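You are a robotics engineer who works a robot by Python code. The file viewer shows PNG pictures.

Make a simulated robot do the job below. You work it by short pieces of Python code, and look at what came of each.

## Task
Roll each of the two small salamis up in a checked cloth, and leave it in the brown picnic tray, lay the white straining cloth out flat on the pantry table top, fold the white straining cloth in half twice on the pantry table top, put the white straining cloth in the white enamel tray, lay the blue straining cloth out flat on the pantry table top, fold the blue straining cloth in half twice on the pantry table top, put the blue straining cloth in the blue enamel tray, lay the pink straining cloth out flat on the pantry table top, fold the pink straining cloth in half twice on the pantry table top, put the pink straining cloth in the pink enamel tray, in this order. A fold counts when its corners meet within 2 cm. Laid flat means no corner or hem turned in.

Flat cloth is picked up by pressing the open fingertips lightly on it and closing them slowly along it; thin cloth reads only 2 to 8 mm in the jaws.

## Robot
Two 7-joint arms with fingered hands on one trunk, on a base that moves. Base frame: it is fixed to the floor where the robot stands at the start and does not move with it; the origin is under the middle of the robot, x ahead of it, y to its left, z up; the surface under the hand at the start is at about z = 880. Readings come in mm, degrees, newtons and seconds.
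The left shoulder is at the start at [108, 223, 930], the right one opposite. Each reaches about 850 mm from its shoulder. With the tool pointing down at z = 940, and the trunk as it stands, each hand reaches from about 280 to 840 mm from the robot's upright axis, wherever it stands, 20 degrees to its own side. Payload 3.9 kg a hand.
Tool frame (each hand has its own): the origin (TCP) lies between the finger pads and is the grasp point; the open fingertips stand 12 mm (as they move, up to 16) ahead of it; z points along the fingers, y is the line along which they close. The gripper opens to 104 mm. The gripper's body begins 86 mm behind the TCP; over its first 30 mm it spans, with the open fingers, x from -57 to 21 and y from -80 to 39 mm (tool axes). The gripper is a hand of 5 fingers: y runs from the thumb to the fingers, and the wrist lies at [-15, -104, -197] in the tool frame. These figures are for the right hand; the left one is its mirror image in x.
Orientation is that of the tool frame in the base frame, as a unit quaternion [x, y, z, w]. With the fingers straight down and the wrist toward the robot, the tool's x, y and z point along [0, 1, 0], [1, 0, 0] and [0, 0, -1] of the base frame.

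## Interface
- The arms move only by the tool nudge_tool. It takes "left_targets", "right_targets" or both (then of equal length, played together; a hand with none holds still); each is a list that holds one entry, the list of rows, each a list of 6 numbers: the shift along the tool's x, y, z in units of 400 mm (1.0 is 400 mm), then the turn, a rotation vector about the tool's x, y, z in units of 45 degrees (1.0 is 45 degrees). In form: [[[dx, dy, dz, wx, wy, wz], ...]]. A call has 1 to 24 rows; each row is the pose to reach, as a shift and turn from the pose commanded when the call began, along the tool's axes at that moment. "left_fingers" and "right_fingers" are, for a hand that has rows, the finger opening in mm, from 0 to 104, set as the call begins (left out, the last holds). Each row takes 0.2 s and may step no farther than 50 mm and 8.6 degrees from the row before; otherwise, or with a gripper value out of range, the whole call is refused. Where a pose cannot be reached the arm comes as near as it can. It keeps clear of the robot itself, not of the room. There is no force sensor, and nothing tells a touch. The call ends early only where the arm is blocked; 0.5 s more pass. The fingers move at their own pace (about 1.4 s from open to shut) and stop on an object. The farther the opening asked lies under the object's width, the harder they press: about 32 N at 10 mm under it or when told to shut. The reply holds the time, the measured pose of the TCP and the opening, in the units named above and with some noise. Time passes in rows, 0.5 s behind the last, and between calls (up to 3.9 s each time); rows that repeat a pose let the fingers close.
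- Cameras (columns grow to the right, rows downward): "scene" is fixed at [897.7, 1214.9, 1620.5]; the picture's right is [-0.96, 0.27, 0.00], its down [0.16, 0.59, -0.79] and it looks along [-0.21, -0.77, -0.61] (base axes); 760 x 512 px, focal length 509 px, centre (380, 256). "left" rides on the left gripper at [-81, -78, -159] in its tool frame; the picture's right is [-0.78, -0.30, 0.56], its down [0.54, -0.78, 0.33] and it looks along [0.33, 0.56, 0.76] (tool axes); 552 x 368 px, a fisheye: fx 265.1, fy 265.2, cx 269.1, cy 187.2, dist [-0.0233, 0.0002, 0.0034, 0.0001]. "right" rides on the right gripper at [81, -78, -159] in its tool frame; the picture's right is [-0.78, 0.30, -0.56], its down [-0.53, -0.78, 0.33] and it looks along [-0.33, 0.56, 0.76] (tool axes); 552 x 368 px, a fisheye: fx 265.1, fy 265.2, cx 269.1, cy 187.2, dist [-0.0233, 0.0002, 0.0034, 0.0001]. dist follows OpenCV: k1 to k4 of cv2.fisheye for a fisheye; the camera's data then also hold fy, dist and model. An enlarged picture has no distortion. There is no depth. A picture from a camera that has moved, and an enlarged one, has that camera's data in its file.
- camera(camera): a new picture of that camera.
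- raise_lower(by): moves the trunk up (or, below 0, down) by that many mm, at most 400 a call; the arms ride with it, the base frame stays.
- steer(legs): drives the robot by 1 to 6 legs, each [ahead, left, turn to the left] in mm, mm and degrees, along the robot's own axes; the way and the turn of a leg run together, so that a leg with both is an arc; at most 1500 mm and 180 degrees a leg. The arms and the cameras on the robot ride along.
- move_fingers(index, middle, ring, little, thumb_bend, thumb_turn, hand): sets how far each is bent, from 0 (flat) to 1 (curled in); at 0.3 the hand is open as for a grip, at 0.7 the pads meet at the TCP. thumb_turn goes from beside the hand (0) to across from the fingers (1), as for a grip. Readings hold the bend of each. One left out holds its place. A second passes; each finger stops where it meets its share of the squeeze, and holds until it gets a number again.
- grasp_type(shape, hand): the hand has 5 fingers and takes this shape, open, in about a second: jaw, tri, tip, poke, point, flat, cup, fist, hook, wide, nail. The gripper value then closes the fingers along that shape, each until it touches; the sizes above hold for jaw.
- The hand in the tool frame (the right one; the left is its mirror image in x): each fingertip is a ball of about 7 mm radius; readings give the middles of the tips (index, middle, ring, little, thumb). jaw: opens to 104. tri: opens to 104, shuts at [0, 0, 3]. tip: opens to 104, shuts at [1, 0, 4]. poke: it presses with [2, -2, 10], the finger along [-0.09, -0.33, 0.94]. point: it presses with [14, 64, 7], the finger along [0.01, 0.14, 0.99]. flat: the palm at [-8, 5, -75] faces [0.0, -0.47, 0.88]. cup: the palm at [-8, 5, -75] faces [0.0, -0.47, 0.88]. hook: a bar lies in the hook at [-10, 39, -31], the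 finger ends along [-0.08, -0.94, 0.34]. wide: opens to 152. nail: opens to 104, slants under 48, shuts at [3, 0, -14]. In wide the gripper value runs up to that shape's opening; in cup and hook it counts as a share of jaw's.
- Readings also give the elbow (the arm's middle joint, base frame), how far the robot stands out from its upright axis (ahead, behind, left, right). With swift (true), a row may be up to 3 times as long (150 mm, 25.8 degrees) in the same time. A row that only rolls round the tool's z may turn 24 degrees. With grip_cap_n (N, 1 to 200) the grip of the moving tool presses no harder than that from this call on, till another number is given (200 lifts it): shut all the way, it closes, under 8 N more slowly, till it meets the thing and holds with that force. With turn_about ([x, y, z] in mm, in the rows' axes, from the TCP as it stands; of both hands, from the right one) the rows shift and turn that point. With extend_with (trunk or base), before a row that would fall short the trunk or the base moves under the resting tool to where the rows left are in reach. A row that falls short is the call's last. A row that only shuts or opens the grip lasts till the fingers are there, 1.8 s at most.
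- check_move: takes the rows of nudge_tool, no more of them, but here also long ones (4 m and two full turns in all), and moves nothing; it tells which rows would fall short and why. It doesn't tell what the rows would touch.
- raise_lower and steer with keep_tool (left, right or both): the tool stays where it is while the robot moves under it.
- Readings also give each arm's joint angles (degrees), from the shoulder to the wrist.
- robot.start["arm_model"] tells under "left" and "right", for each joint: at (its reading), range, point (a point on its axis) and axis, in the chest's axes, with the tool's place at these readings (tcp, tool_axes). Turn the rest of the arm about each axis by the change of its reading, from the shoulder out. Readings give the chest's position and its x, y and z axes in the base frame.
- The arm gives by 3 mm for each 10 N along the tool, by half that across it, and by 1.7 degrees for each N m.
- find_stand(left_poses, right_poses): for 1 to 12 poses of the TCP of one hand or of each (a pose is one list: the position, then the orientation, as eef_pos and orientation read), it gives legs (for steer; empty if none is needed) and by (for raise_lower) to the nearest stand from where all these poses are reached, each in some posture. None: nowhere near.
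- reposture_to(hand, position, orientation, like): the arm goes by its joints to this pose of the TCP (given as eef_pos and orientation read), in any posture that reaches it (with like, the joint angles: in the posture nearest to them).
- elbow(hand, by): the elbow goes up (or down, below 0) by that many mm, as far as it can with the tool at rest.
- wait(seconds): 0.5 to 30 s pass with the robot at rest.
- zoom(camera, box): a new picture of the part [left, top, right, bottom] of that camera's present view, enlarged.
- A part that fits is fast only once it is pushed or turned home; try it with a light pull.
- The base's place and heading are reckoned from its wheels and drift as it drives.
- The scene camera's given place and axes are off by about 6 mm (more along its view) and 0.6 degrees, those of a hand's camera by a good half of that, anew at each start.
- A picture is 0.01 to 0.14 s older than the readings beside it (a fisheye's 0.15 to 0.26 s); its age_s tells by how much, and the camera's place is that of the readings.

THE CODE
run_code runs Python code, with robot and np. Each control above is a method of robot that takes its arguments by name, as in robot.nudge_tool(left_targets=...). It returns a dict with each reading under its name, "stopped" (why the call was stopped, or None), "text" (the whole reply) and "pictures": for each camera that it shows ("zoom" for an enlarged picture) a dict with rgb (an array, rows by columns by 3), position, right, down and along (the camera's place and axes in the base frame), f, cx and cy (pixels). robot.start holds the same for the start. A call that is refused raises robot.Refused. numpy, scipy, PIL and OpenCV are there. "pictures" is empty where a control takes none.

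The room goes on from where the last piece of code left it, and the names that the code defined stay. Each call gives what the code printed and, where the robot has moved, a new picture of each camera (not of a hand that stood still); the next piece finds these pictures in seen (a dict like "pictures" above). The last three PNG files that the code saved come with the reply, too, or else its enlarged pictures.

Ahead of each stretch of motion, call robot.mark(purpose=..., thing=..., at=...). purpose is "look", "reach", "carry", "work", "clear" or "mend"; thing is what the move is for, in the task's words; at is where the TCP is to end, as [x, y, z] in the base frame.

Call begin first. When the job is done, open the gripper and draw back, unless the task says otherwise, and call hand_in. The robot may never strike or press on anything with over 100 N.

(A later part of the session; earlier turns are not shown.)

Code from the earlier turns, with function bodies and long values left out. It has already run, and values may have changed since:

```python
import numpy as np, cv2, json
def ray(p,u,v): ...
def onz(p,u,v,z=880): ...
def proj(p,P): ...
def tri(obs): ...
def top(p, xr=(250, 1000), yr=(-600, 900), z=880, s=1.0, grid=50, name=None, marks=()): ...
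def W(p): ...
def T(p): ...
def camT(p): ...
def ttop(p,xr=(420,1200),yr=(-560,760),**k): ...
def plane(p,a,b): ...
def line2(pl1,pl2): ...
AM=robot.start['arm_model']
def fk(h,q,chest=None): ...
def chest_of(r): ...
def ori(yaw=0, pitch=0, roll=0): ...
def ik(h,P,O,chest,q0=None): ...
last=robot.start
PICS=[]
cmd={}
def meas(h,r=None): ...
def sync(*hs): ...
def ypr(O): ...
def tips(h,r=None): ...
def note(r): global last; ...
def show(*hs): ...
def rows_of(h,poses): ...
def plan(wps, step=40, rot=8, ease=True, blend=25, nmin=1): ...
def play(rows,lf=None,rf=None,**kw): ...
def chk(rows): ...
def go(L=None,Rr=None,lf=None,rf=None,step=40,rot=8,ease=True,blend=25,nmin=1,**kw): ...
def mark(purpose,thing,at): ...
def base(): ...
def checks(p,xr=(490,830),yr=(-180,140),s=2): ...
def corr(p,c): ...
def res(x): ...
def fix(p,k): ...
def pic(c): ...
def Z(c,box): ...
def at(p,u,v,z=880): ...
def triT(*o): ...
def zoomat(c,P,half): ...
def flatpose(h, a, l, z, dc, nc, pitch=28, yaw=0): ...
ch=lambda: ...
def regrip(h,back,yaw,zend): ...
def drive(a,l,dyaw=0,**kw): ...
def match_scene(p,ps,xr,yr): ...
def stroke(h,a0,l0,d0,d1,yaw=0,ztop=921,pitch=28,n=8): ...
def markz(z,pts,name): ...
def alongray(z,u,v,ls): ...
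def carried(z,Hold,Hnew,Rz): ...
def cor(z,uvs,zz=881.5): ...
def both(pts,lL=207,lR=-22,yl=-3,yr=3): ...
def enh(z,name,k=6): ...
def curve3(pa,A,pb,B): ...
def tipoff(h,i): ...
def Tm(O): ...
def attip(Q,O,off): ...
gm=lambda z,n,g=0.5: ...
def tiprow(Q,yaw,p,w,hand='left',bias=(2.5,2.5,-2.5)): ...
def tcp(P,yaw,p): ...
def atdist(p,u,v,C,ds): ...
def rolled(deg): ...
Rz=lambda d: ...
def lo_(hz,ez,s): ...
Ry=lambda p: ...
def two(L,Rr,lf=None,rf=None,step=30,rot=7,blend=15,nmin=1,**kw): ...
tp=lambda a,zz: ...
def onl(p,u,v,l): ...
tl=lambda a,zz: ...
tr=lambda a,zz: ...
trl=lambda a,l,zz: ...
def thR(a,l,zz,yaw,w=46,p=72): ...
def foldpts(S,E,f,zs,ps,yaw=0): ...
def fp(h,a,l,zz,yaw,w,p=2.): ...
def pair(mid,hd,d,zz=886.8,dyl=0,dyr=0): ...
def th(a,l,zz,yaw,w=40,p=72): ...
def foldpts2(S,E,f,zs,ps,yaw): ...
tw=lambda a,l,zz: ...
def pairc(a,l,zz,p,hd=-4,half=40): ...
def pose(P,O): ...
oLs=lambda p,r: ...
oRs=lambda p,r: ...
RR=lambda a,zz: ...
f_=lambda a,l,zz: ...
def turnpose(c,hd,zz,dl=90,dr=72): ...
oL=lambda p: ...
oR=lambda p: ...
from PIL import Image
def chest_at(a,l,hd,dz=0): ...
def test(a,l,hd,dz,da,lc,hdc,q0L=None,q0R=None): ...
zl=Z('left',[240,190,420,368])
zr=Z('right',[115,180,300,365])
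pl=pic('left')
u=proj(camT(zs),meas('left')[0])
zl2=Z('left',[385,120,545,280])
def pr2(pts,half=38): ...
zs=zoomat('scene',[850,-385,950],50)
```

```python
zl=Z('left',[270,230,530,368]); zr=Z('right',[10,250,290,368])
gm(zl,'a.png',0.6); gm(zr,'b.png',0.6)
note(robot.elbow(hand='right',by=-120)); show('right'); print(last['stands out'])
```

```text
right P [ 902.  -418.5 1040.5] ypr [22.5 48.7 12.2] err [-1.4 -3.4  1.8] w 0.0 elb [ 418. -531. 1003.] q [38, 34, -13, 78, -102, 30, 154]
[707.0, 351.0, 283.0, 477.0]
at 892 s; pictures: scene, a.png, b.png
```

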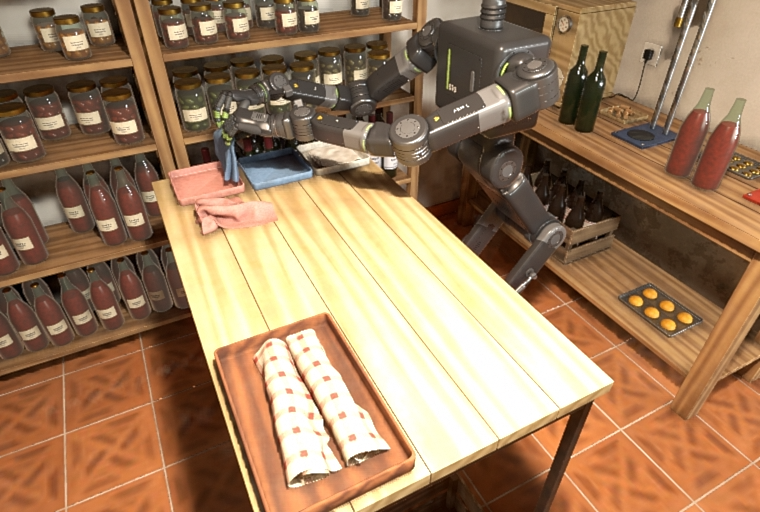

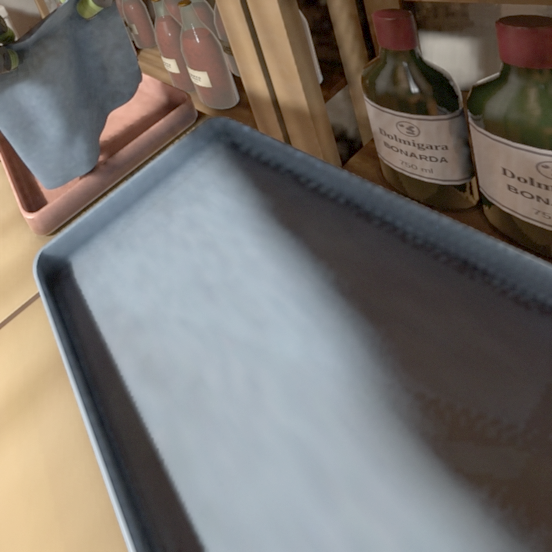

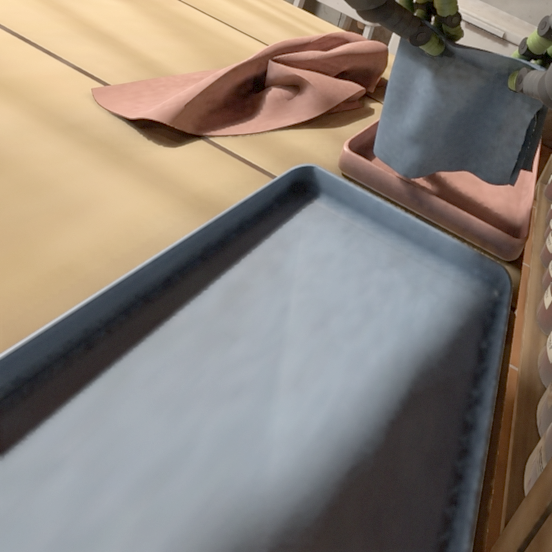

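```python
print(cor(zl,[(34,270),(130,550),(45,248),(200,123),(230,118),(550,265)],903))
print(cor(zr,[(290,169),(0,356),(322,168),(500,262),(512,285),(475,550)],903))
print(AM['right']['range'])
```

```text
[[ 864.2 -293.6]
 [ 777.9 -293.4]
 [ 870.9 -305.6]
 [ 874.2 -459. ]
 [ 863.4 -476.7]
 [ 754.6 -477.6]]
[[ 862.7 -292.2]
 [ 765.6 -293.1]
 [ 874.3 -307.5]
 [ 877.8 -464.2]
 [ 868.1 -476.5]
 [ 783.3 -479.6]]
[[-66.0, 170.0], [-23.0, 147.0], [-147.0, 147.0], [2.0, 144.0], [-164.0, 164.0], [-115.0, 115.0], [-172.0, 172.0]]
at 892 s; pictures: none, as the robot has not moved
```

```python
BL=np.array([0.8,5,-8.5]); BR=np.array([-1.5,-3.4,2])
mark('carry','blue straining cloth',[744,-380,918])
two(*pr2([(903,-380,1016,46,-2),(890,-380,1006,46,-1),(855,-380,997,44,0),(810,-380,964,40,1),(790,-380,950,38,1)]),step=20,blend=10)
show(); print(last['stands out'])
zs=zoomat('scene',[800,-385,920],45); gm(zs,'c.png',0.7)
```

```text
left P [ 785.9 -340.7  949. ] ypr [-23.   40.4 -14.3] err [-2.6  6.3 -9.5] w 0.0 elb [ 526.   66. 1061.] q [63, -2, -88, 75, -15, -52, 101]
right P [ 790.2 -416.   951.1] ypr [24.6 41.2 15.7] err [-1.9 -1.4  3.1] w 0.0 elb [ 314. -570.  978.] q [15, 42, -8, 95, -97, 30, 157]
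[593.0, 351.0, 277.0, 514.0]
at 895 s; pictures: scene, right, left, c.png
```

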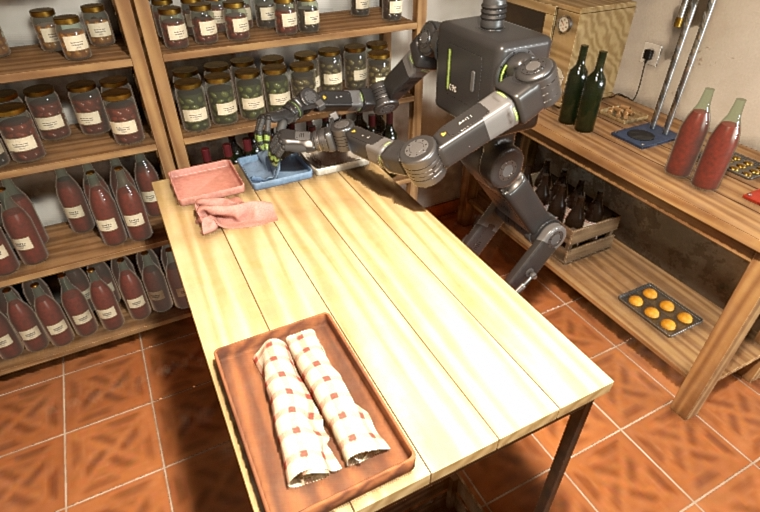

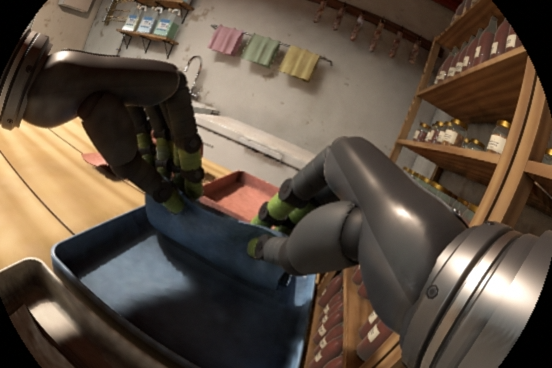

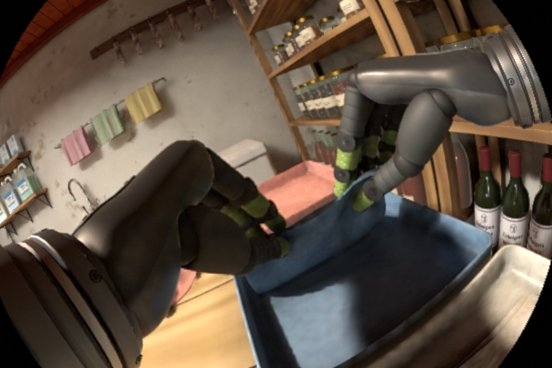

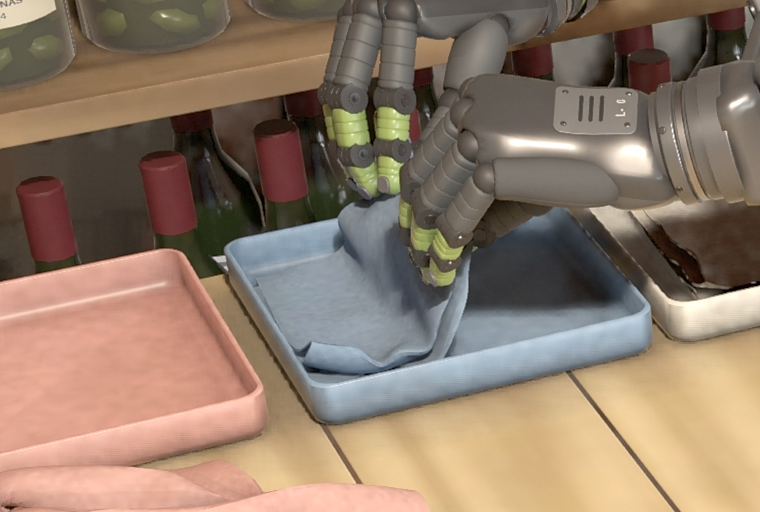

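```python
BL=np.array([-2,6,-9]); BR=np.array([-1.9,-1.8,3])
two(*pr2([(772,-380,938,35,1),(750,-380,926,32,1),(742,-380,918,30,1)]),step=16,blend=8)
show(); print(last['stands out']); print(tips('left').round(1)); print(tips('right').round(1))
zs=zoomat('scene',[780,-385,910],45); gm(zs,'c.png',0.7)
```

```text
left P [ 741.4 -341.7  918.2] ypr [-20.3  32.5 -17.3] err [-2.   6.3 -8.8] w 0.0 elb [ 520.   68. 1046.] q [61, -1, -89, 81, -9, -57, 99]
right P [ 738.9 -418.4  919.1] ypr [22.4 33.5 19. ] err [-5.6 -2.2  4.1] w 0.0 elb [ 279. -588.  982.] q [6, 46, -6, 101, -102, 32, 167]
[549.0, 352.0, 276.0, 534.0]
[[ 747.7 -350.4  919.1]
 [ 750.9 -334.2  912.1]
 [ 751.7 -316.7  909.4]
 [ 752.2 -298.4  915.9]
 [ 734.6 -342.   910.6]]
[[ 740.8 -410.7  918.8]
 [ 749.  -425.7  912.8]
 [ 748.2 -442.   908.8]
 [ 750.8 -460.6  916.1]
 [ 730.5 -416.8  909.5]]
at 897 s; pictures: scene, right, left, c.png
```

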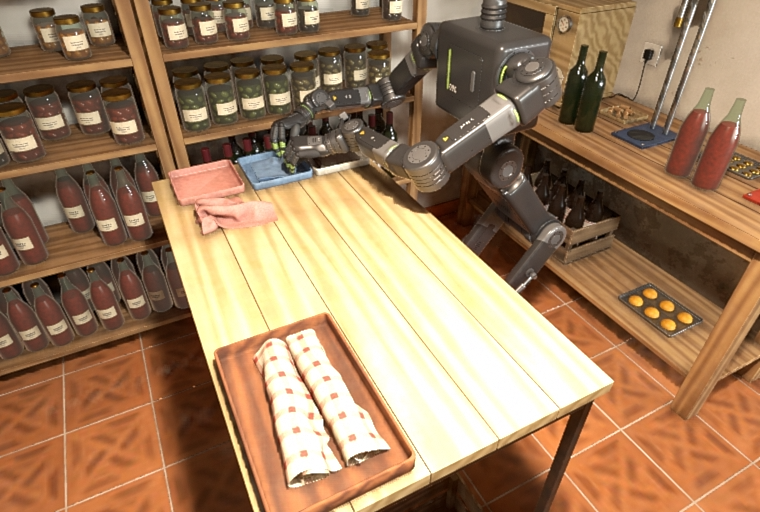

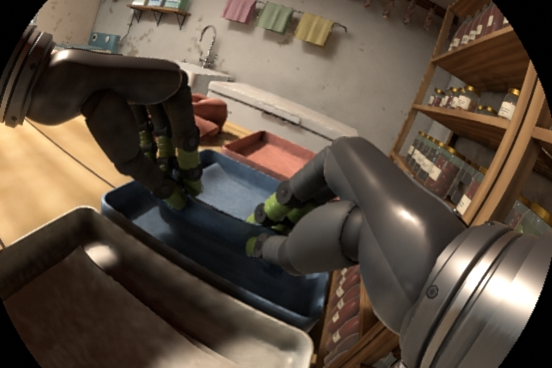

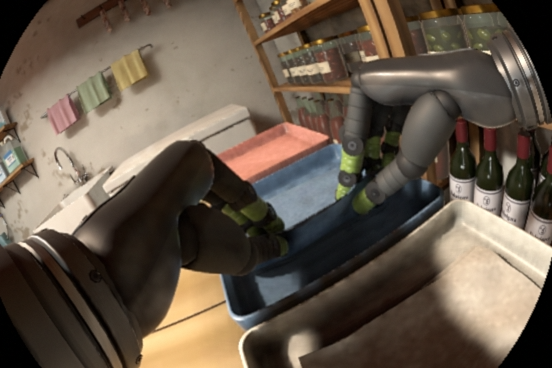

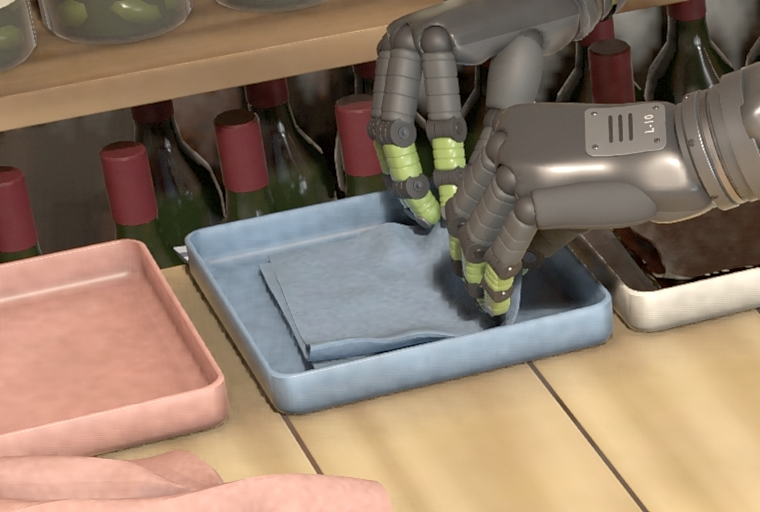

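```python
BR=np.array([-4,-2.2,4])
mark('clear','blue straining cloth',[698,-380,985])
two(*pr2([(742,-380,918,30,1)]),lf=20,rf=20,nmin=2)
two(*pr2([(729,-380,920,30,1),(716,-380,927,30,1),(705,-380,950,30,1),(699,-376,985,32,1)]),step=18,blend=8)
show(); print(last['stands out'])
zs=zoomat('scene',[780,-385,910],45); gm(zs,'c.png',0.7)
```

```text
left P [ 698.9 -338.9  985.5] ypr [-21.1  34.4 -16.7] err [-1.5  5.1 -8.5] w 20.3 elb [ 526.   78. 1062.] q [64, 0, -86, 96, -6, -70, 94]
right P [ 701.6 -414.2  983.7] ypr [23.  35.5 18. ] err [-2.1 -2.4  2.7] w 21.3 elb [ 258. -551.  950.] q [1, 37, 12, 115, -111, 49, 173]
[520.0, 352.0, 276.0, 494.0]
at 901 s; pictures: scene, right, left, c.png
```

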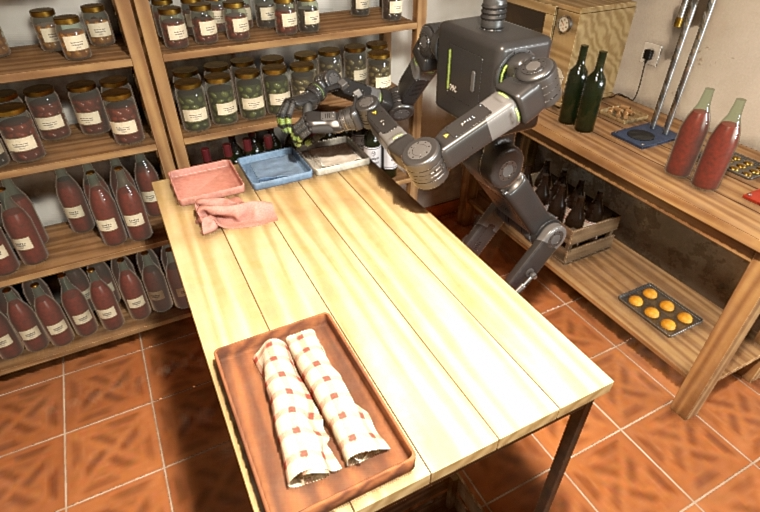

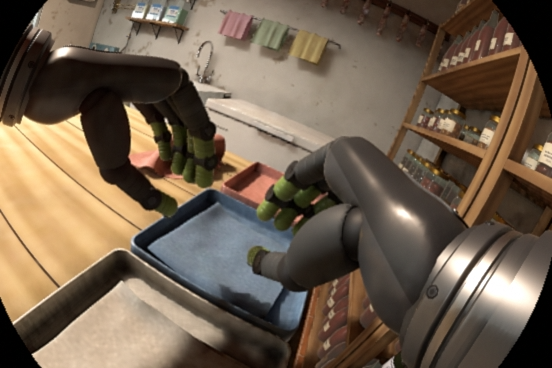

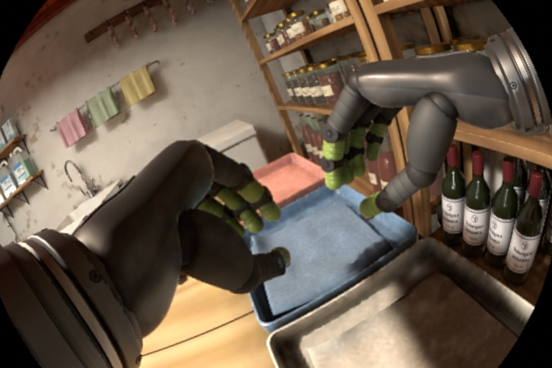

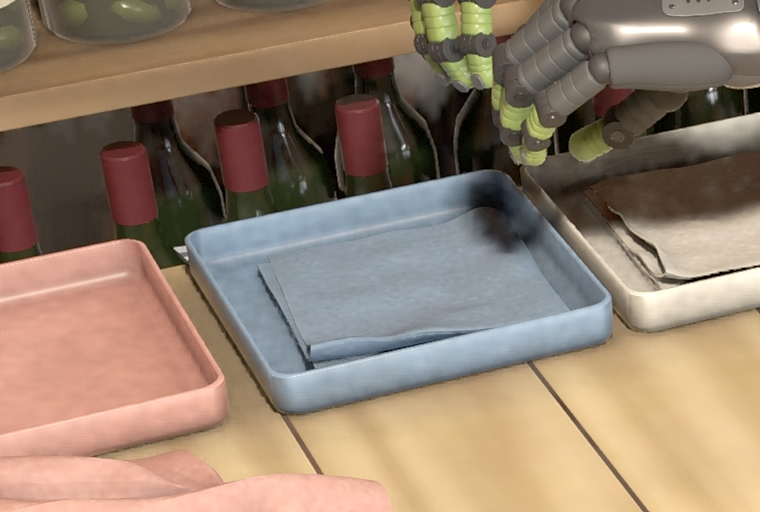

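```python
zs=zoomat('scene',[950,-180,900],32); gm(zs,'c.png',0.9)
zr=Z('right',[110,120,250,210]); gm(zr,'b.png',0.7)
# older pictures with a good view of the heap
print(len(PICS))
for i in range(len(PICS)-14,len(PICS)): print(i,PICS[i][0],PICS[i][2]['t'])
```

```text
669
655 scene 867.1
656 scene 871.0
657 scene 872.4
658 scene 875.3
659 scene 875.3
660 scene 878.9
661 scene 882.9
662 left 882.9
663 right 882.9
664 scene 888.3
665 scene 894.5
666 scene 896.0
667 scene 901.1
668 scene 901.1
at 901 s; pictures: c.png, b.png
```

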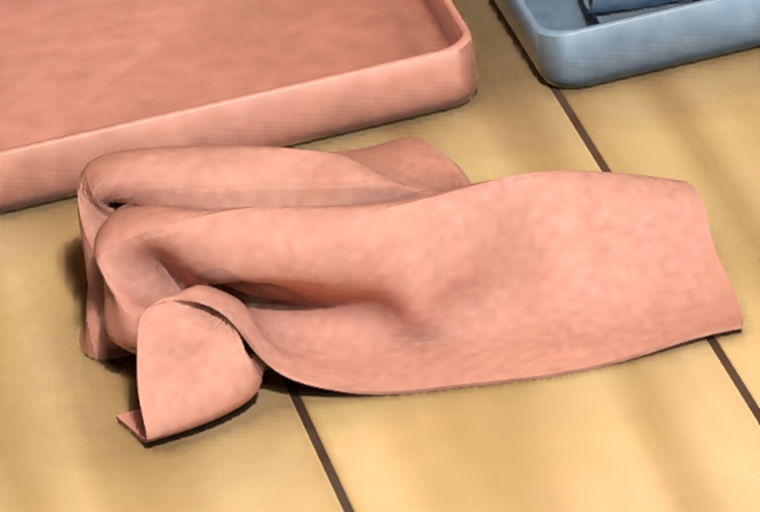

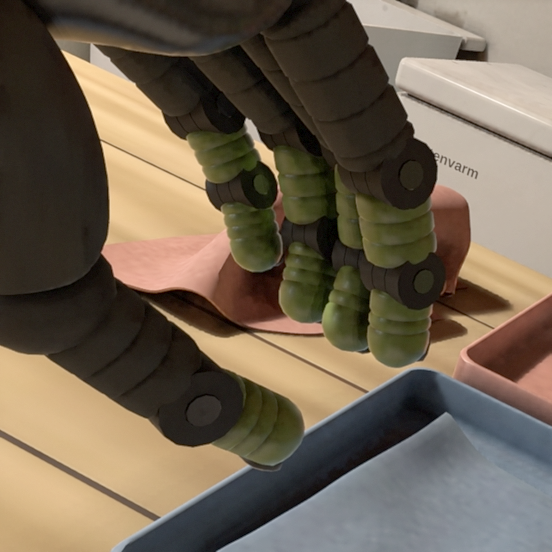

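```python
print(cor(zs,[(742,330),(118,418),(150,440),(82,345)],882))
c=chest_at(104,-70,0.3)
for yaw,a,l in [(-40,908,-160),(-10,700,-150),(12,530,-130)]:
    P,O=fp('left',a,l,888,yaw,24,2.5); q,e,el=ik('left',P,O,c,[60,0,-50,60,10,-60,40]); print(q.round(),round(e,1),el.round())
```

```text
[[ 851.  -111.4]
 [1043.6 -152. ]
 [1037.  -135. ]
 [1045.7 -200. ]]
[ 75. -15. -56.   7.  67. -29. -27.] 89.2 [ 417.   51. 1139.]
[ 54.  -4. -53.  68.  13. -75.  42.] 0.0 [ 379.  112. 1024.]
[  35.   -4.  -60.  102.  -10. -109.   66.] 0.0 [305. 110. 949.]
at 901 s; pictures: none, as the robot has not moved
```

```python
BL=np.array([0,5,-6])
P,O=fp('left',905,-165,945,-40,24,2.5)
mark('reach','pink straining cloth',P-[0,0,55])
two([((760,-250,1000),ori(-28,22,-10)),(P,O)],None,lf=24,step=35)
show(); print(tips('left').round(1))
zs=zoomat('scene',[900,-150,900],35); gm(zs,'c.png',0.9)
```

```text
left P [ 886.7 -154.   948. ] ypr [-40.3   1.6   0.1] err [-1.6  5.3 -6.1] w 24.3 elb [ 563.   99. 1166.] q [83, 4, -87, 43, 84, -48, -3]
right P [ 701.7 -414.   983.4] ypr [22.8 35.4 17.9] err [-1.9 -2.2  2.4] w 21.3 elb [ 258. -553.  952.] q [1, 37, 12, 115, -111, 49, 173]
[[ 897.3 -171.   944.7]
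 [ 908.5 -158.   944.6]
 [ 920.  -145.9  948.8]
 [ 929.5 -135.1  960.8]
 [ 871.6 -141.5  944.9]]
at 903 s; pictures: scene, left, c.png
```

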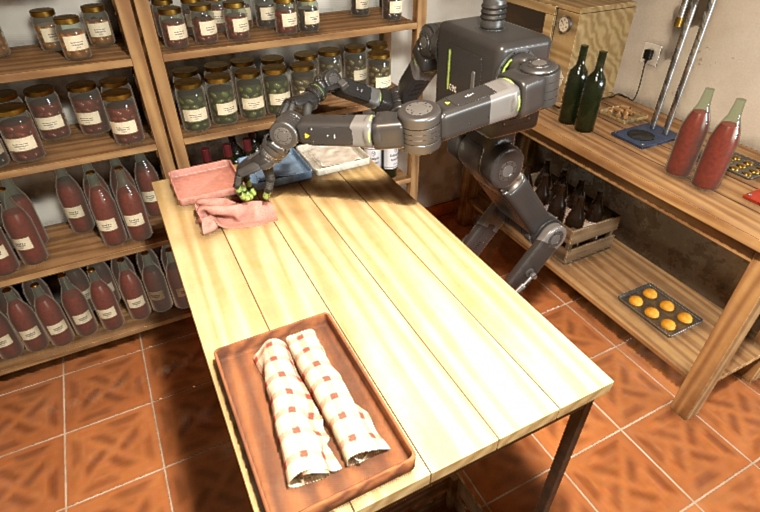

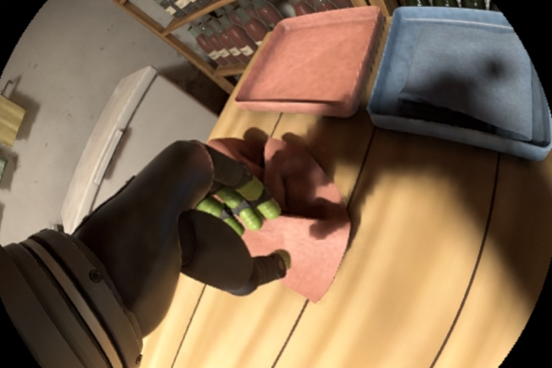

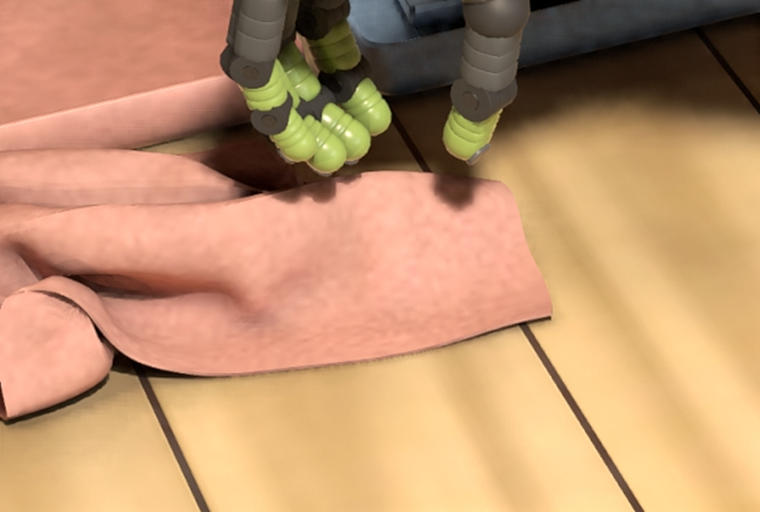

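```python
zl=Z('left',[220,130,400,310]); gm(zl,'a.png',0.8)
zb=Z('left',[370,0,552,170]); gm(zb,'b.png',0.7)
```

```text
at 903 s; pictures: a.png, b.png
```

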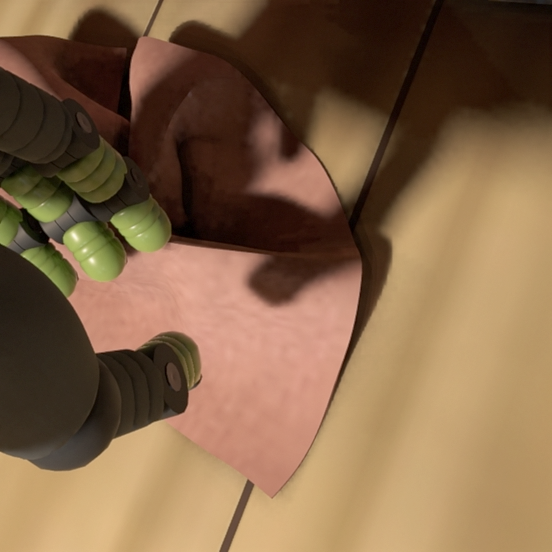

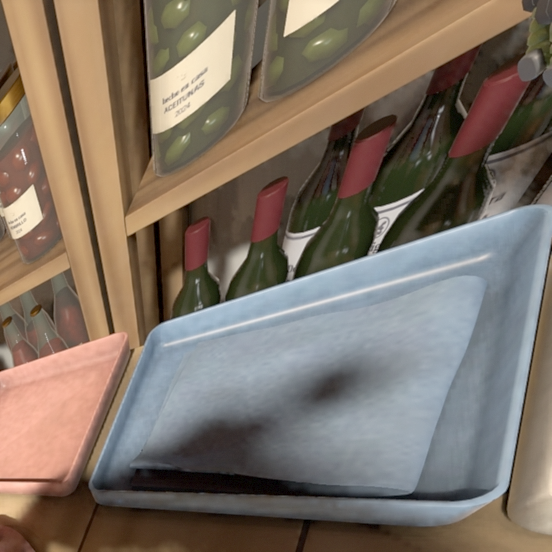

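```python
print(cor(zl,[(273,497),(170,428),(320,425)],882), cor(zs,[(551,317),(430,352),(200,373)],882))
print(triT((zl,273,497),(zs,551,317)))
print(triT((zl,360,258),(zs,505,183)))
print(proj(camT(zs),tips('left')[4]),proj(camT(zs),tips('left')[0]))
```

```text
[[ 855.7 -111.1]
 [ 899.3 -111.5]
 [ 850.4 -137.7]] [[ 851.  -111.5]
 [ 896.1 -109.1]
 [ 971.9 -132.7]]
(array([ 853.2, -110.8,  883.5]), [2.0, 2.0])
(array([ 847.5, -187.6,  897.5]), [5.0, 5.0])
[446.58222735 140.04058663] [351.98119038 119.25880655]
at 903 s; pictures: none, as the robot has not moved
```

```python
BL=np.array([-1.6,5.3,-6.1])
P1,O1=fp('left',919,-164,887.6,-43,24,2.5)
mark('reach','pink straining cloth',P1)
two([(P1+[0,0,18],O1),(P1,O1)],None,step=20,blend=5)
show('left'); print(tips('left').round(1))
zs=zoomat('scene',[900,-150,900],35); gm(zs,'c.png',0.9)
```

```text
left P [ 904.6 -152.3  893.9] ypr [-43.3   1.7   0.5] err [ 0.1  5.4 -2.9] w 24.0 elb [ 552.   39. 1139.] q [78, -7, -79, 18, 91, -45, -27]
[[ 914.3 -169.8  890.6]
 [ 926.1 -157.5  890.7]
 [ 938.3 -146.   894.9]
 [ 948.3 -135.8  907. ]
 [ 890.1 -139.   890.7]]
at 905 s; pictures: scene, left, c.png
```

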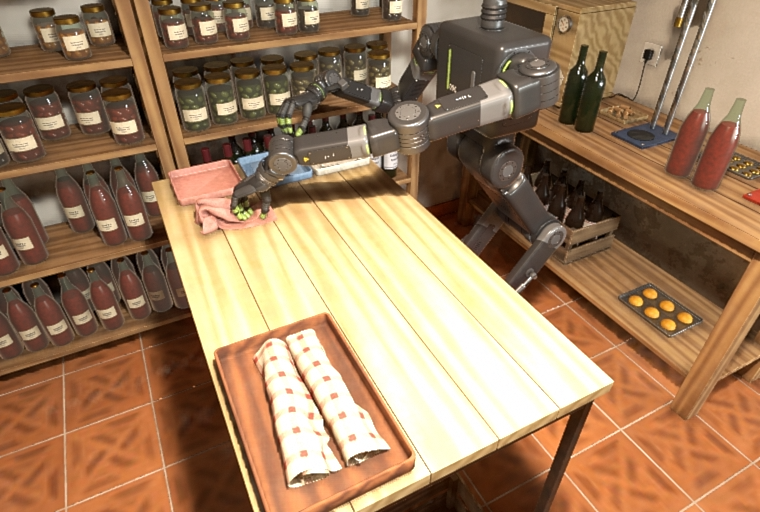

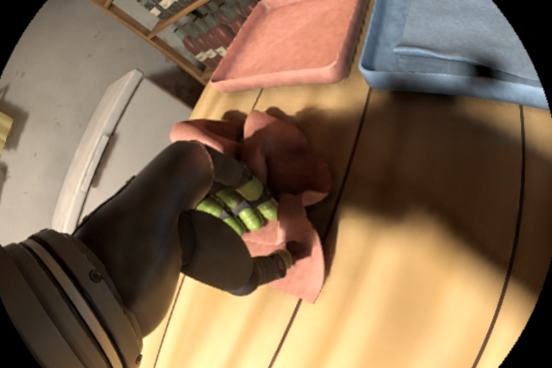

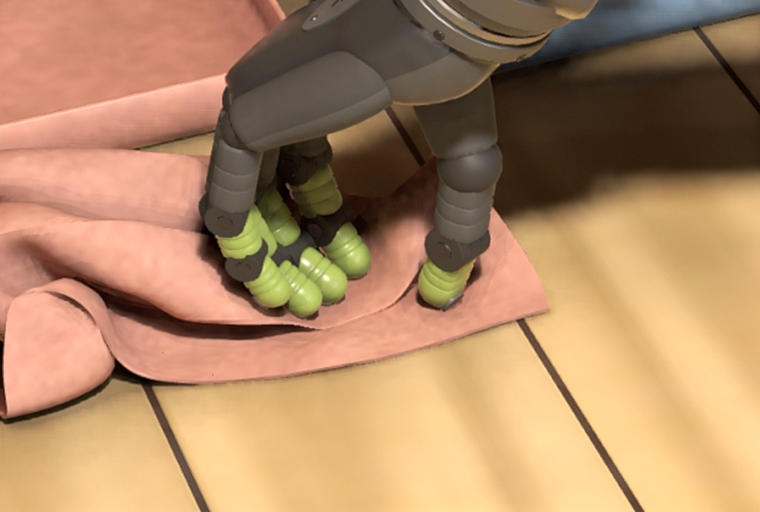

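```python
BL=np.array([0,5.4,-6.1])
w=[fp('left',a,l,zz,y,24,p) for a,l,zz,y,p in [(890,-160,888,-40,5),(800,-155,888,-18,5),(700,-160,887.6,6,5)]]
mark('work','pink straining cloth',w[-1][0])
two(w,None,step=24,blend=0)
show('left'); print(tips('left').round(1))
zs=zoomat('scene',[740,-150,900],45); gm(zs,'c.png',0.9)
```

```text
left P [ 682.5 -163.2  894.8] ypr [5.6 4.8 1.1] err [ 1.9  6.7 -1.2] w 22.8 elb [ 548.  137. 1123.] q [76, 11, -97, 101, 33, -90, 100]
[[ 702.2 -167.4  892.5]
 [ 700.7 -150.4  892.7]
 [ 699.8 -133.8  897.2]
 [ 698.  -119.7  909.4]
 [ 663.1 -167.2  890. ]]
at 907 s; pictures: scene, left, c.png
```

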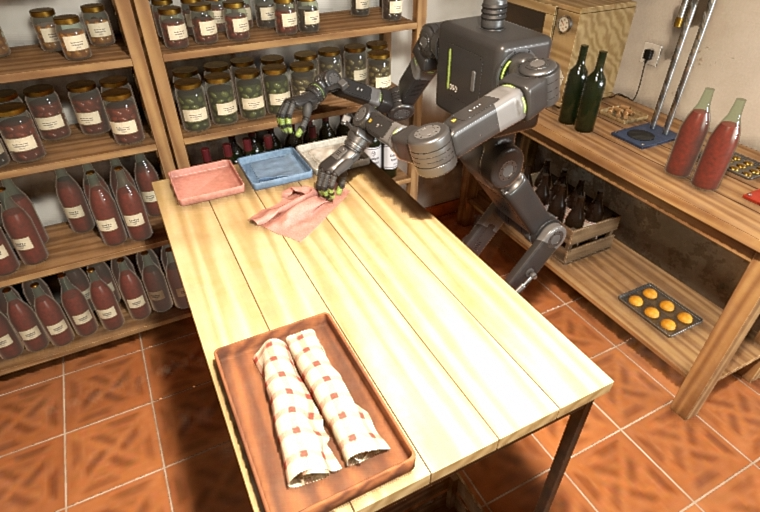

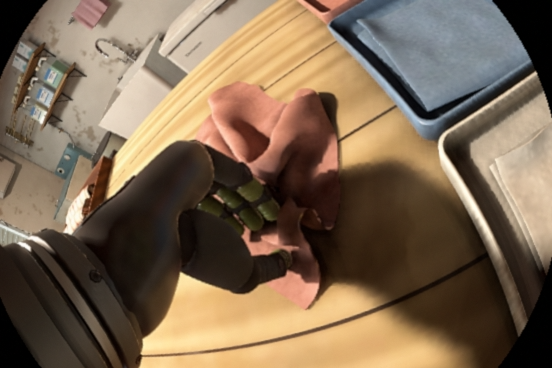

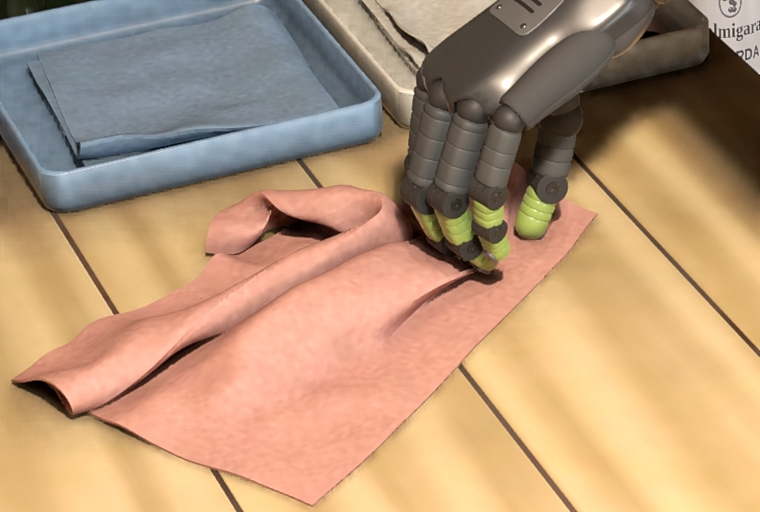

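```python
AB=cor(zs,[(597,213),(313,505),(92,413),(13,381),(206,254)],882); print(AB)
d=AB[1]-AB[0]; print(np.linalg.norm(d),np.degrees(np.arctan2(d[1],d[0])))
pl=pic('left'); print(cor(pl,[(308,309)],882))
Image.fromarray(np.asarray(ttop(pic('scene'),xr=(450,1050),yr=(-330,120)))).save('t.png') if False else None
```

```text
[[ 618.1 -168.9]
 [ 831.2    5.3]
 [ 896.5 -107.9]
 [ 921.5 -150.1]
 [ 806.4 -219.3]]
275.24034951293027 39.26450775489519
[[ 621.9 -175.1]]
at 907 s; pictures: none, as the robot has not moved
```

```python
A_=np.array([620,-172.]);B_=np.array([833,2.]); u_=(B_-A_)/np.linalg.norm(B_-A_); n_=np.array([u_[1],-u_[0]])
for b in [(104,-70),(130,-70)]:
  c=chest_at(*b,0.3)
  for yaw,p in [(-51,2.5),(-51,8),(-35,2.5)]:
    f_=B_-25*u_+75*n_
    P,O=fp('left',*f_,888,yaw,24,p); q,e,el=ik('left',P,O,c,[70,0,-70,30,60,-50,0]); print(b,yaw,p,f_.round(),q.round(),round(e,1),el.round())
c=chest_at(104,-70,0.3)
for yaw,(a,l) in [(-15,A_+25*u_+75*n_),(-30,A_+25*u_+75*n_),(20,(525,-185)),(36,(525,-185))]:
    P,O=fp('right',a,l,888,yaw,24,2.5); q,e,el=ik('right',P,O,c,[70,30,-80,90,20,-60,60]); print(yaw,round(a),round(l),q.round(),round(e,1),el.round())
```

```text
(104, -70) -51 2.5 [861. -72.] [ 77.  -7. -58.   7.  84. -42. -51.] 47.3 [ 429.   94. 1143.]
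(104, -70) -51 8 [861. -72.] [ 75.  -7. -53.   7.  86. -40. -57.] 40.3 [ 428.   99. 1137.]
(104, -70) -35 2.5 [861. -72.] [ 77.  -9. -65.   7.  79. -37. -28.] 31.9 [ 426.   82. 1143.]
(130, -70) -51 2.5 [861. -72.] [ 77.  -7. -57.   7.  84. -46. -51.] 28.6 [ 455.   93. 1144.]
(130, -70) -51 8 [861. -72.] [ 75.  -6. -52.   7.  86. -44. -57.] 21.3 [ 454.   99. 1137.]
(130, -70) -35 2.5 [861. -72.] [ 77. -10. -60.   7.  74. -41. -28.] 12.9 [ 452.   80. 1144.]
-15 687 -214 [ 65.  30. -76.  91.  29. -81.  77.] 0.0 [ 383. -441. 1086.]
-30 687 -214 [ 64.  24. -74.  86.  26. -91.  87.] 0.0 [ 394. -408. 1077.]
20 525 -185 [ 63.  50. -85. 126.  30. -68.  65.] 0.0 [ 318. -532. 1105.]
36 525 -185 [ 67.  54. -88. 123.  41. -52.  45.] 0.0 [ 308. -549. 1127.]
at 907 s; pictures: none, as the robot has not moved
```

```python
BL=np.array([0.5,5.4,-6.1])
fB=B_-25*u_+75*n_; fA=A_+25*u_+75*n_
P,O=fp('left',*fB,915,-51,24,2.5)
mark('reach','pink straining cloth',P-[0,0,27])
two([((686,-160,930),ori(4,4)),((780,-100,950),ori(-25,3)),(P,O)],None,step=35)
show('left'); print(tips('left').round(1))
PR,OR=fp('right',*fA,935,-15,24,2.5)
rows=plan({'right':[(np.array([700,-320,985.])-BR,ori(5,18,8)),(PR-BR,OR)]},30,7,True,15,1); print(chk(rows)[:900])
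q,e,el=ik('right',PR,OR,ch(),[60,30,-70,100,20,-70,70]); print(q.round(),e,el.round())
zs=zoomat('scene',[780,-100,900],45); gm(zs,'c.png',0.9)
```

```text
left P [846.2 -57.5 919.7] ypr [-51.2   1.7   0.1] err [-0.   6.1 -4.5] w 23.2 elb [ 539.  209. 1151.] q [80, 23, -87, 61, 93, -46, -18]
[[853.5 -76.2 916.5]
 [866.8 -65.5 916.4]
 [880.5 -55.8 920.5]
 [891.8 -47.  932.5]
 [833.7 -42.1 916.3]]
right hand would fall short: row 4, 5, 6, 7, 8, 9 (row 4: joint 5, 7 at its end (1 is at the shoulder); short by 14.0 mm and 4.0 degrees; another posture of the arm reaches the last pose; with extend_with the robot looks for a place from which the rows are in reach)
right fingertips at the last pose, as now bent (base frame): [[716.0, -64.0, 935.0], [714.0, -81.0, 935.0], [714.0, -98.0, 939.0], [714.0, -113.0, 951.0], [680.0, -68.0, 935.0]]
[  59.   26.  -70.  117.   24. -107.   85.] 0.001595351169875307 [ 496. -480. 1055.]
at 910 s; pictures: scene, left, c.png
```

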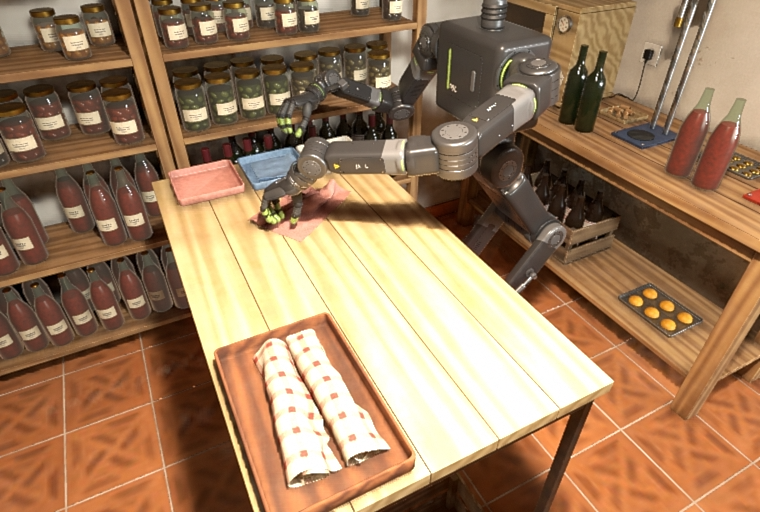

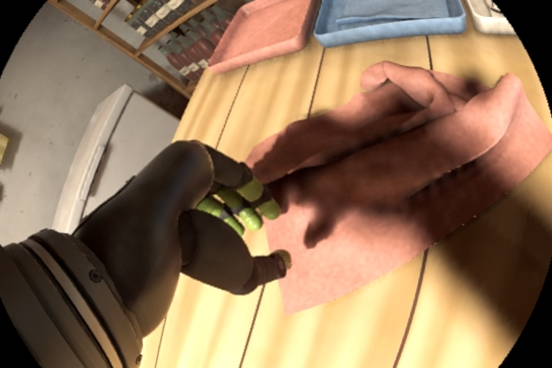

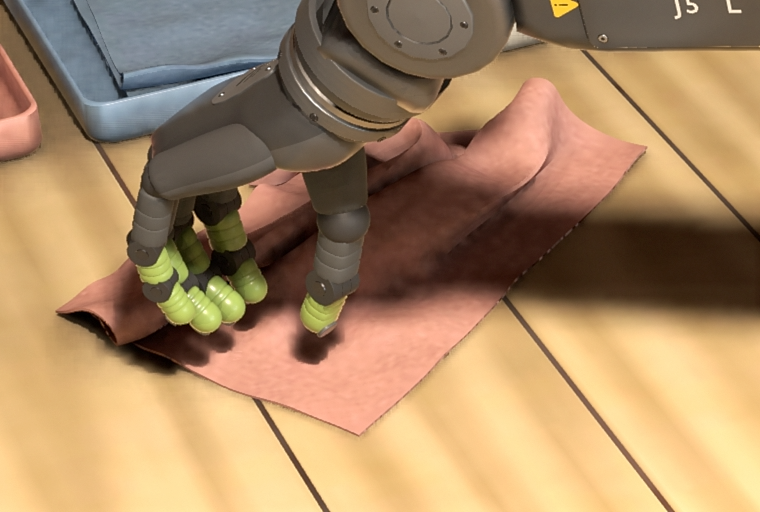

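```python
PR,OR=fp('right',*fA,975,-10,24,2.5)
q1,e,el=ik('right',PR,OR,ch(),[70,32,-85,115,25,-95,90]); print(q1.round(),e,el.round())
q0=np.array(last['right_joint angles'])
for f_ in np.linspace(0,1,9):
    p,o,pts,_=fk('right',q0+(q1-q0)*f_,ch()); print(round(f_,2),p.round(),'elb',pts[3].round(),'wr',pts[5].round(),'z',o[:,2].round(2))
pl=pic('left'); print(cor(pl,[(286,313),(430,247)],882), cor(zs,[(359,435),(647,147)],882))
```

```text
[  73.   31.  -79.  119.   38. -101.   89.] 0.0005778635843957757 [ 517. -501. 1126.]
0.0 [ 699. -414.  984.] elb [ 257. -552.  951.] wr [ 533. -533. 1075.] z [ 0.44  0.46 -0.77]
0.12 [ 721. -324. 1091.] elb [ 299. -545.  952.] wr [ 562. -481. 1089.] z [ 0.55  0.7  -0.45]
0.25 [ 727. -276. 1183.] elb [ 340. -538.  961.] wr [ 582. -429. 1108.] z [ 0.57  0.81 -0.12]
0.38 [ 740. -252. 1238.] elb [ 379. -531.  975.] wr [ 592. -378. 1128.] z [0.59 0.81 0.08]
0.5 [ 764. -226. 1246.] elb [ 416. -524.  996.] wr [ 593. -330. 1146.] z [0.64 0.77 0.08]
0.62 [ 783. -188. 1206.] elb [ 448. -518. 1022.] wr [ 588. -287. 1161.] z [ 0.67  0.74 -0.12]
0.75 [ 776. -156. 1130.] elb [ 477. -512. 1053.] wr [ 577. -251. 1170.] z [ 0.58  0.66 -0.48]
0.88 [ 735. -157. 1042.] elb [ 500. -506. 1088.] wr [ 565. -223. 1173.] z [ 0.36  0.42 -0.83]
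1.0 [ 668. -208.  978.] elb [ 517. -501. 1126.] wr [ 554. -204. 1171.] z [ 0.04 -0.01 -1.  ]
[[836.2   0.4]
 [735.5 -74. ]] [[ 830.     5.4]
 [ 616.5 -164.3]]
at 910 s; pictures: none, as the robot has not moved
```

```python
PR,OR=fp('right',*fA,968,-10,24,2.5)
mark('reach','pink straining cloth',PR-[0,0,80])
pp=pose(PR-BR,OR)
r=note(robot.reposture_to(hand='right',position=pp[:3],orientation=pp[3:],like=[float(x) for x in q1]))
print(r['stopped'], r['text'][:300])
cmd['right']=(PR-BR,OR)
show(); print(last['stands out'])
zs=zoomat('scene',[680,-160,900],35); gm(zs,'c.png',0.9)
zr=Z('right',[130,170,330,368]); gm(zr,'b.png',0.8)
```

```text
None t: 915.4
left_eef_pos: [840.7, 112.5, 920.7]
left_orientation: [0.905, 0.426, 0.008, 0.014]
left_gripper_width: 23.2
left_shape: jaw
left_bend: [0.61, 0.61, 0.61, 0.61, 0.61, 1.0]
left_fingertips: [[-6.1, 19.0, 3.8], [11.0, 19.1, 3.9], [27.7, 20.2, -0.2], [42.1, 20.8, -12.1], [-0.1, -19.9, 2.8]]
lef
left P [846.3 -57.4 920.7] ypr [-51.1   1.8   0.1] err [-0.   6.2 -3.5] w 23.2 elb [ 538.  210. 1151.] q [80, 24, -87, 62, 93, -46, -18]
right P [ 672.2 -207.7  967.2] ypr [-10.    2.1   0.1] err [ 0.3 -1.5  0.1] w 21.3 elb [ 516. -500. 1117.] q [72, 30, -78, 119, 36, -101, 89]
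[692.0, 352.0, 405.0, 438.0]
at 915 s; pictures: scene, right, c.png, b.png
```

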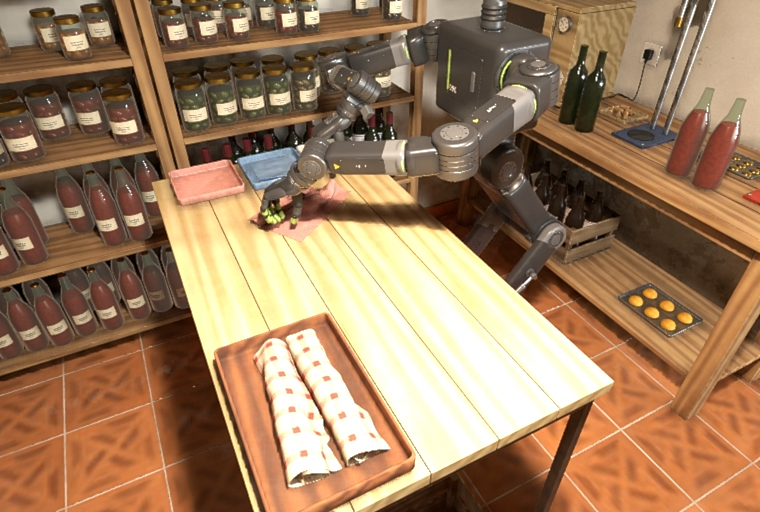

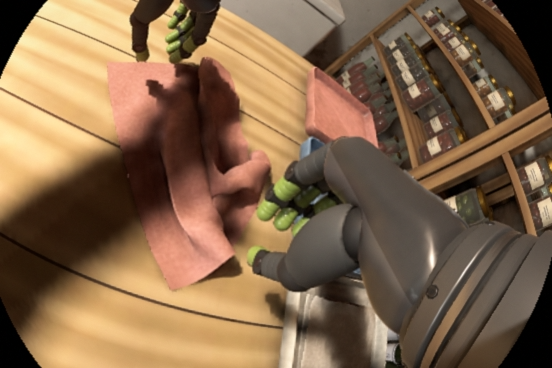

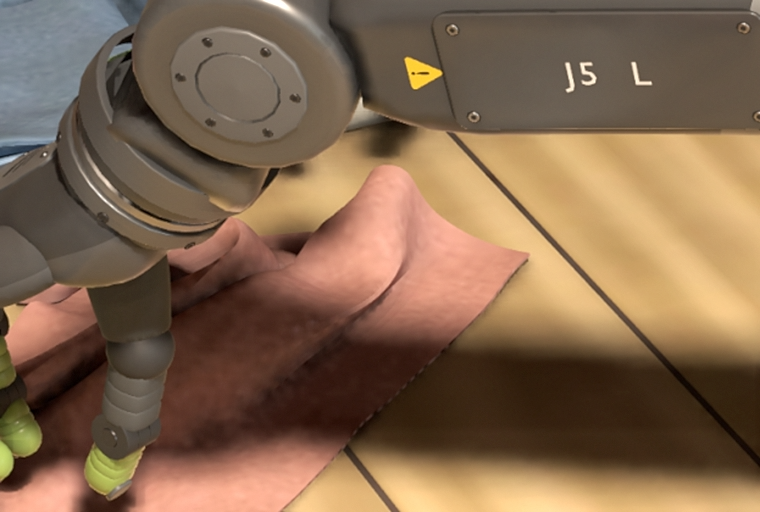

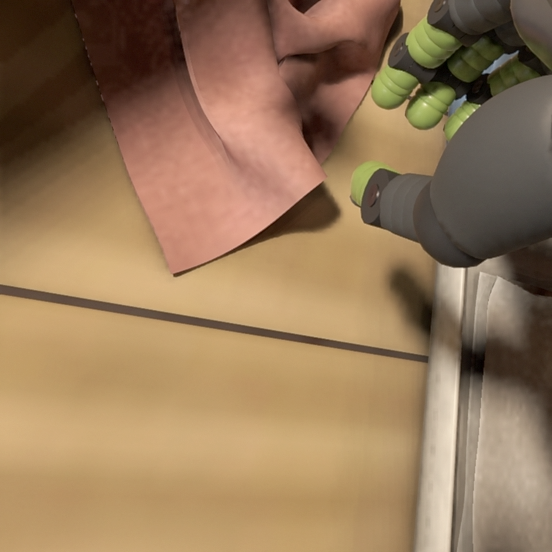

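```python
print(cor(zr,[(174,275),(110,130)],882))
pr=pic('right'); print(cor(pr,[(107,62)],882))
A_=np.array([622,-170.]);B_=np.array([836,1.]); u_=(B_-A_)/np.linalg.norm(B_-A_); n_=np.array([u_[1],-u_[0]]); Lh=np.linalg.norm(B_-A_); h0=np.degrees(np.arctan2(u_[1],u_[0])); print(Lh,h0)
def hem(c,hd,zl_=887.4,zr_=887.6,ext=0):
    u=np.array([np.cos(np.radians(hd)),np.sin(np.radians(hd))]); n=np.array([u[1],-u[0]]); c=np.array(c,float)
    fl=c+u*(Lh/2-32+ext)+n*76; fr=c-u*(Lh/2-45+ext)+n*72
    return fp('left',*fl,zl_,hd-90,24,2.5),fp('right',*fr,zr_,hd-56,24,3)
c0=(A_+B_)/2
l0,r0=hem(c0,h0)
BL=np.array([0,6,-5]); BR=np.array([0,-2,1])
mark('reach','pink straining cloth',r0[0])
two([(l0[0]+[0,0,20],l0[1]),l0],[(r0[0]+[0,0,35],r0[1]),r0],rf=24,step=22,blend=5)
show(); print(tips('left').round(1)); print(tips('right').round(1))
zs=zoomat('scene',[760,-100,900],45); gm(zs,'c.png',0.9)
```

```text
[[ 621.9 -169.3]
 [ 668.6 -126.8]]
[[833.1  -0.2]]
273.9288228719278 38.627142476835125
left P [844.3 -62.6 892.6] ypr [-51.5   1.5   0.6] err [ 0.1  8.  -2.9] w 23.2 elb [ 539.  203. 1139.] q [77, 22, -88, 60, 92, -44, -19]
right P [ 683.4 -187.1  892.8] ypr [-17.2   2.9  -0. ] err [-0.6  0.8  3.2] w 25.4 elb [ 515. -467. 1081.] q [65, 24, -84, 109, 26, -99, 96]
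[[851.4 -81.3 889.2]
 [864.9 -70.7 889.3]
 [878.5 -61.2 893.6]
 [889.9 -52.5 905.7]
 [831.9 -47.1 889.3]]
[[ 703.8 -187.2  889.1]
 [ 698.5 -202.1  889.6]
 [ 693.6 -219.6  893.2]
 [ 691.  -234.4  905.5]
 [ 663.7 -181.7  888.7]]
at 917 s; pictures: scene, right, left, c.png
```

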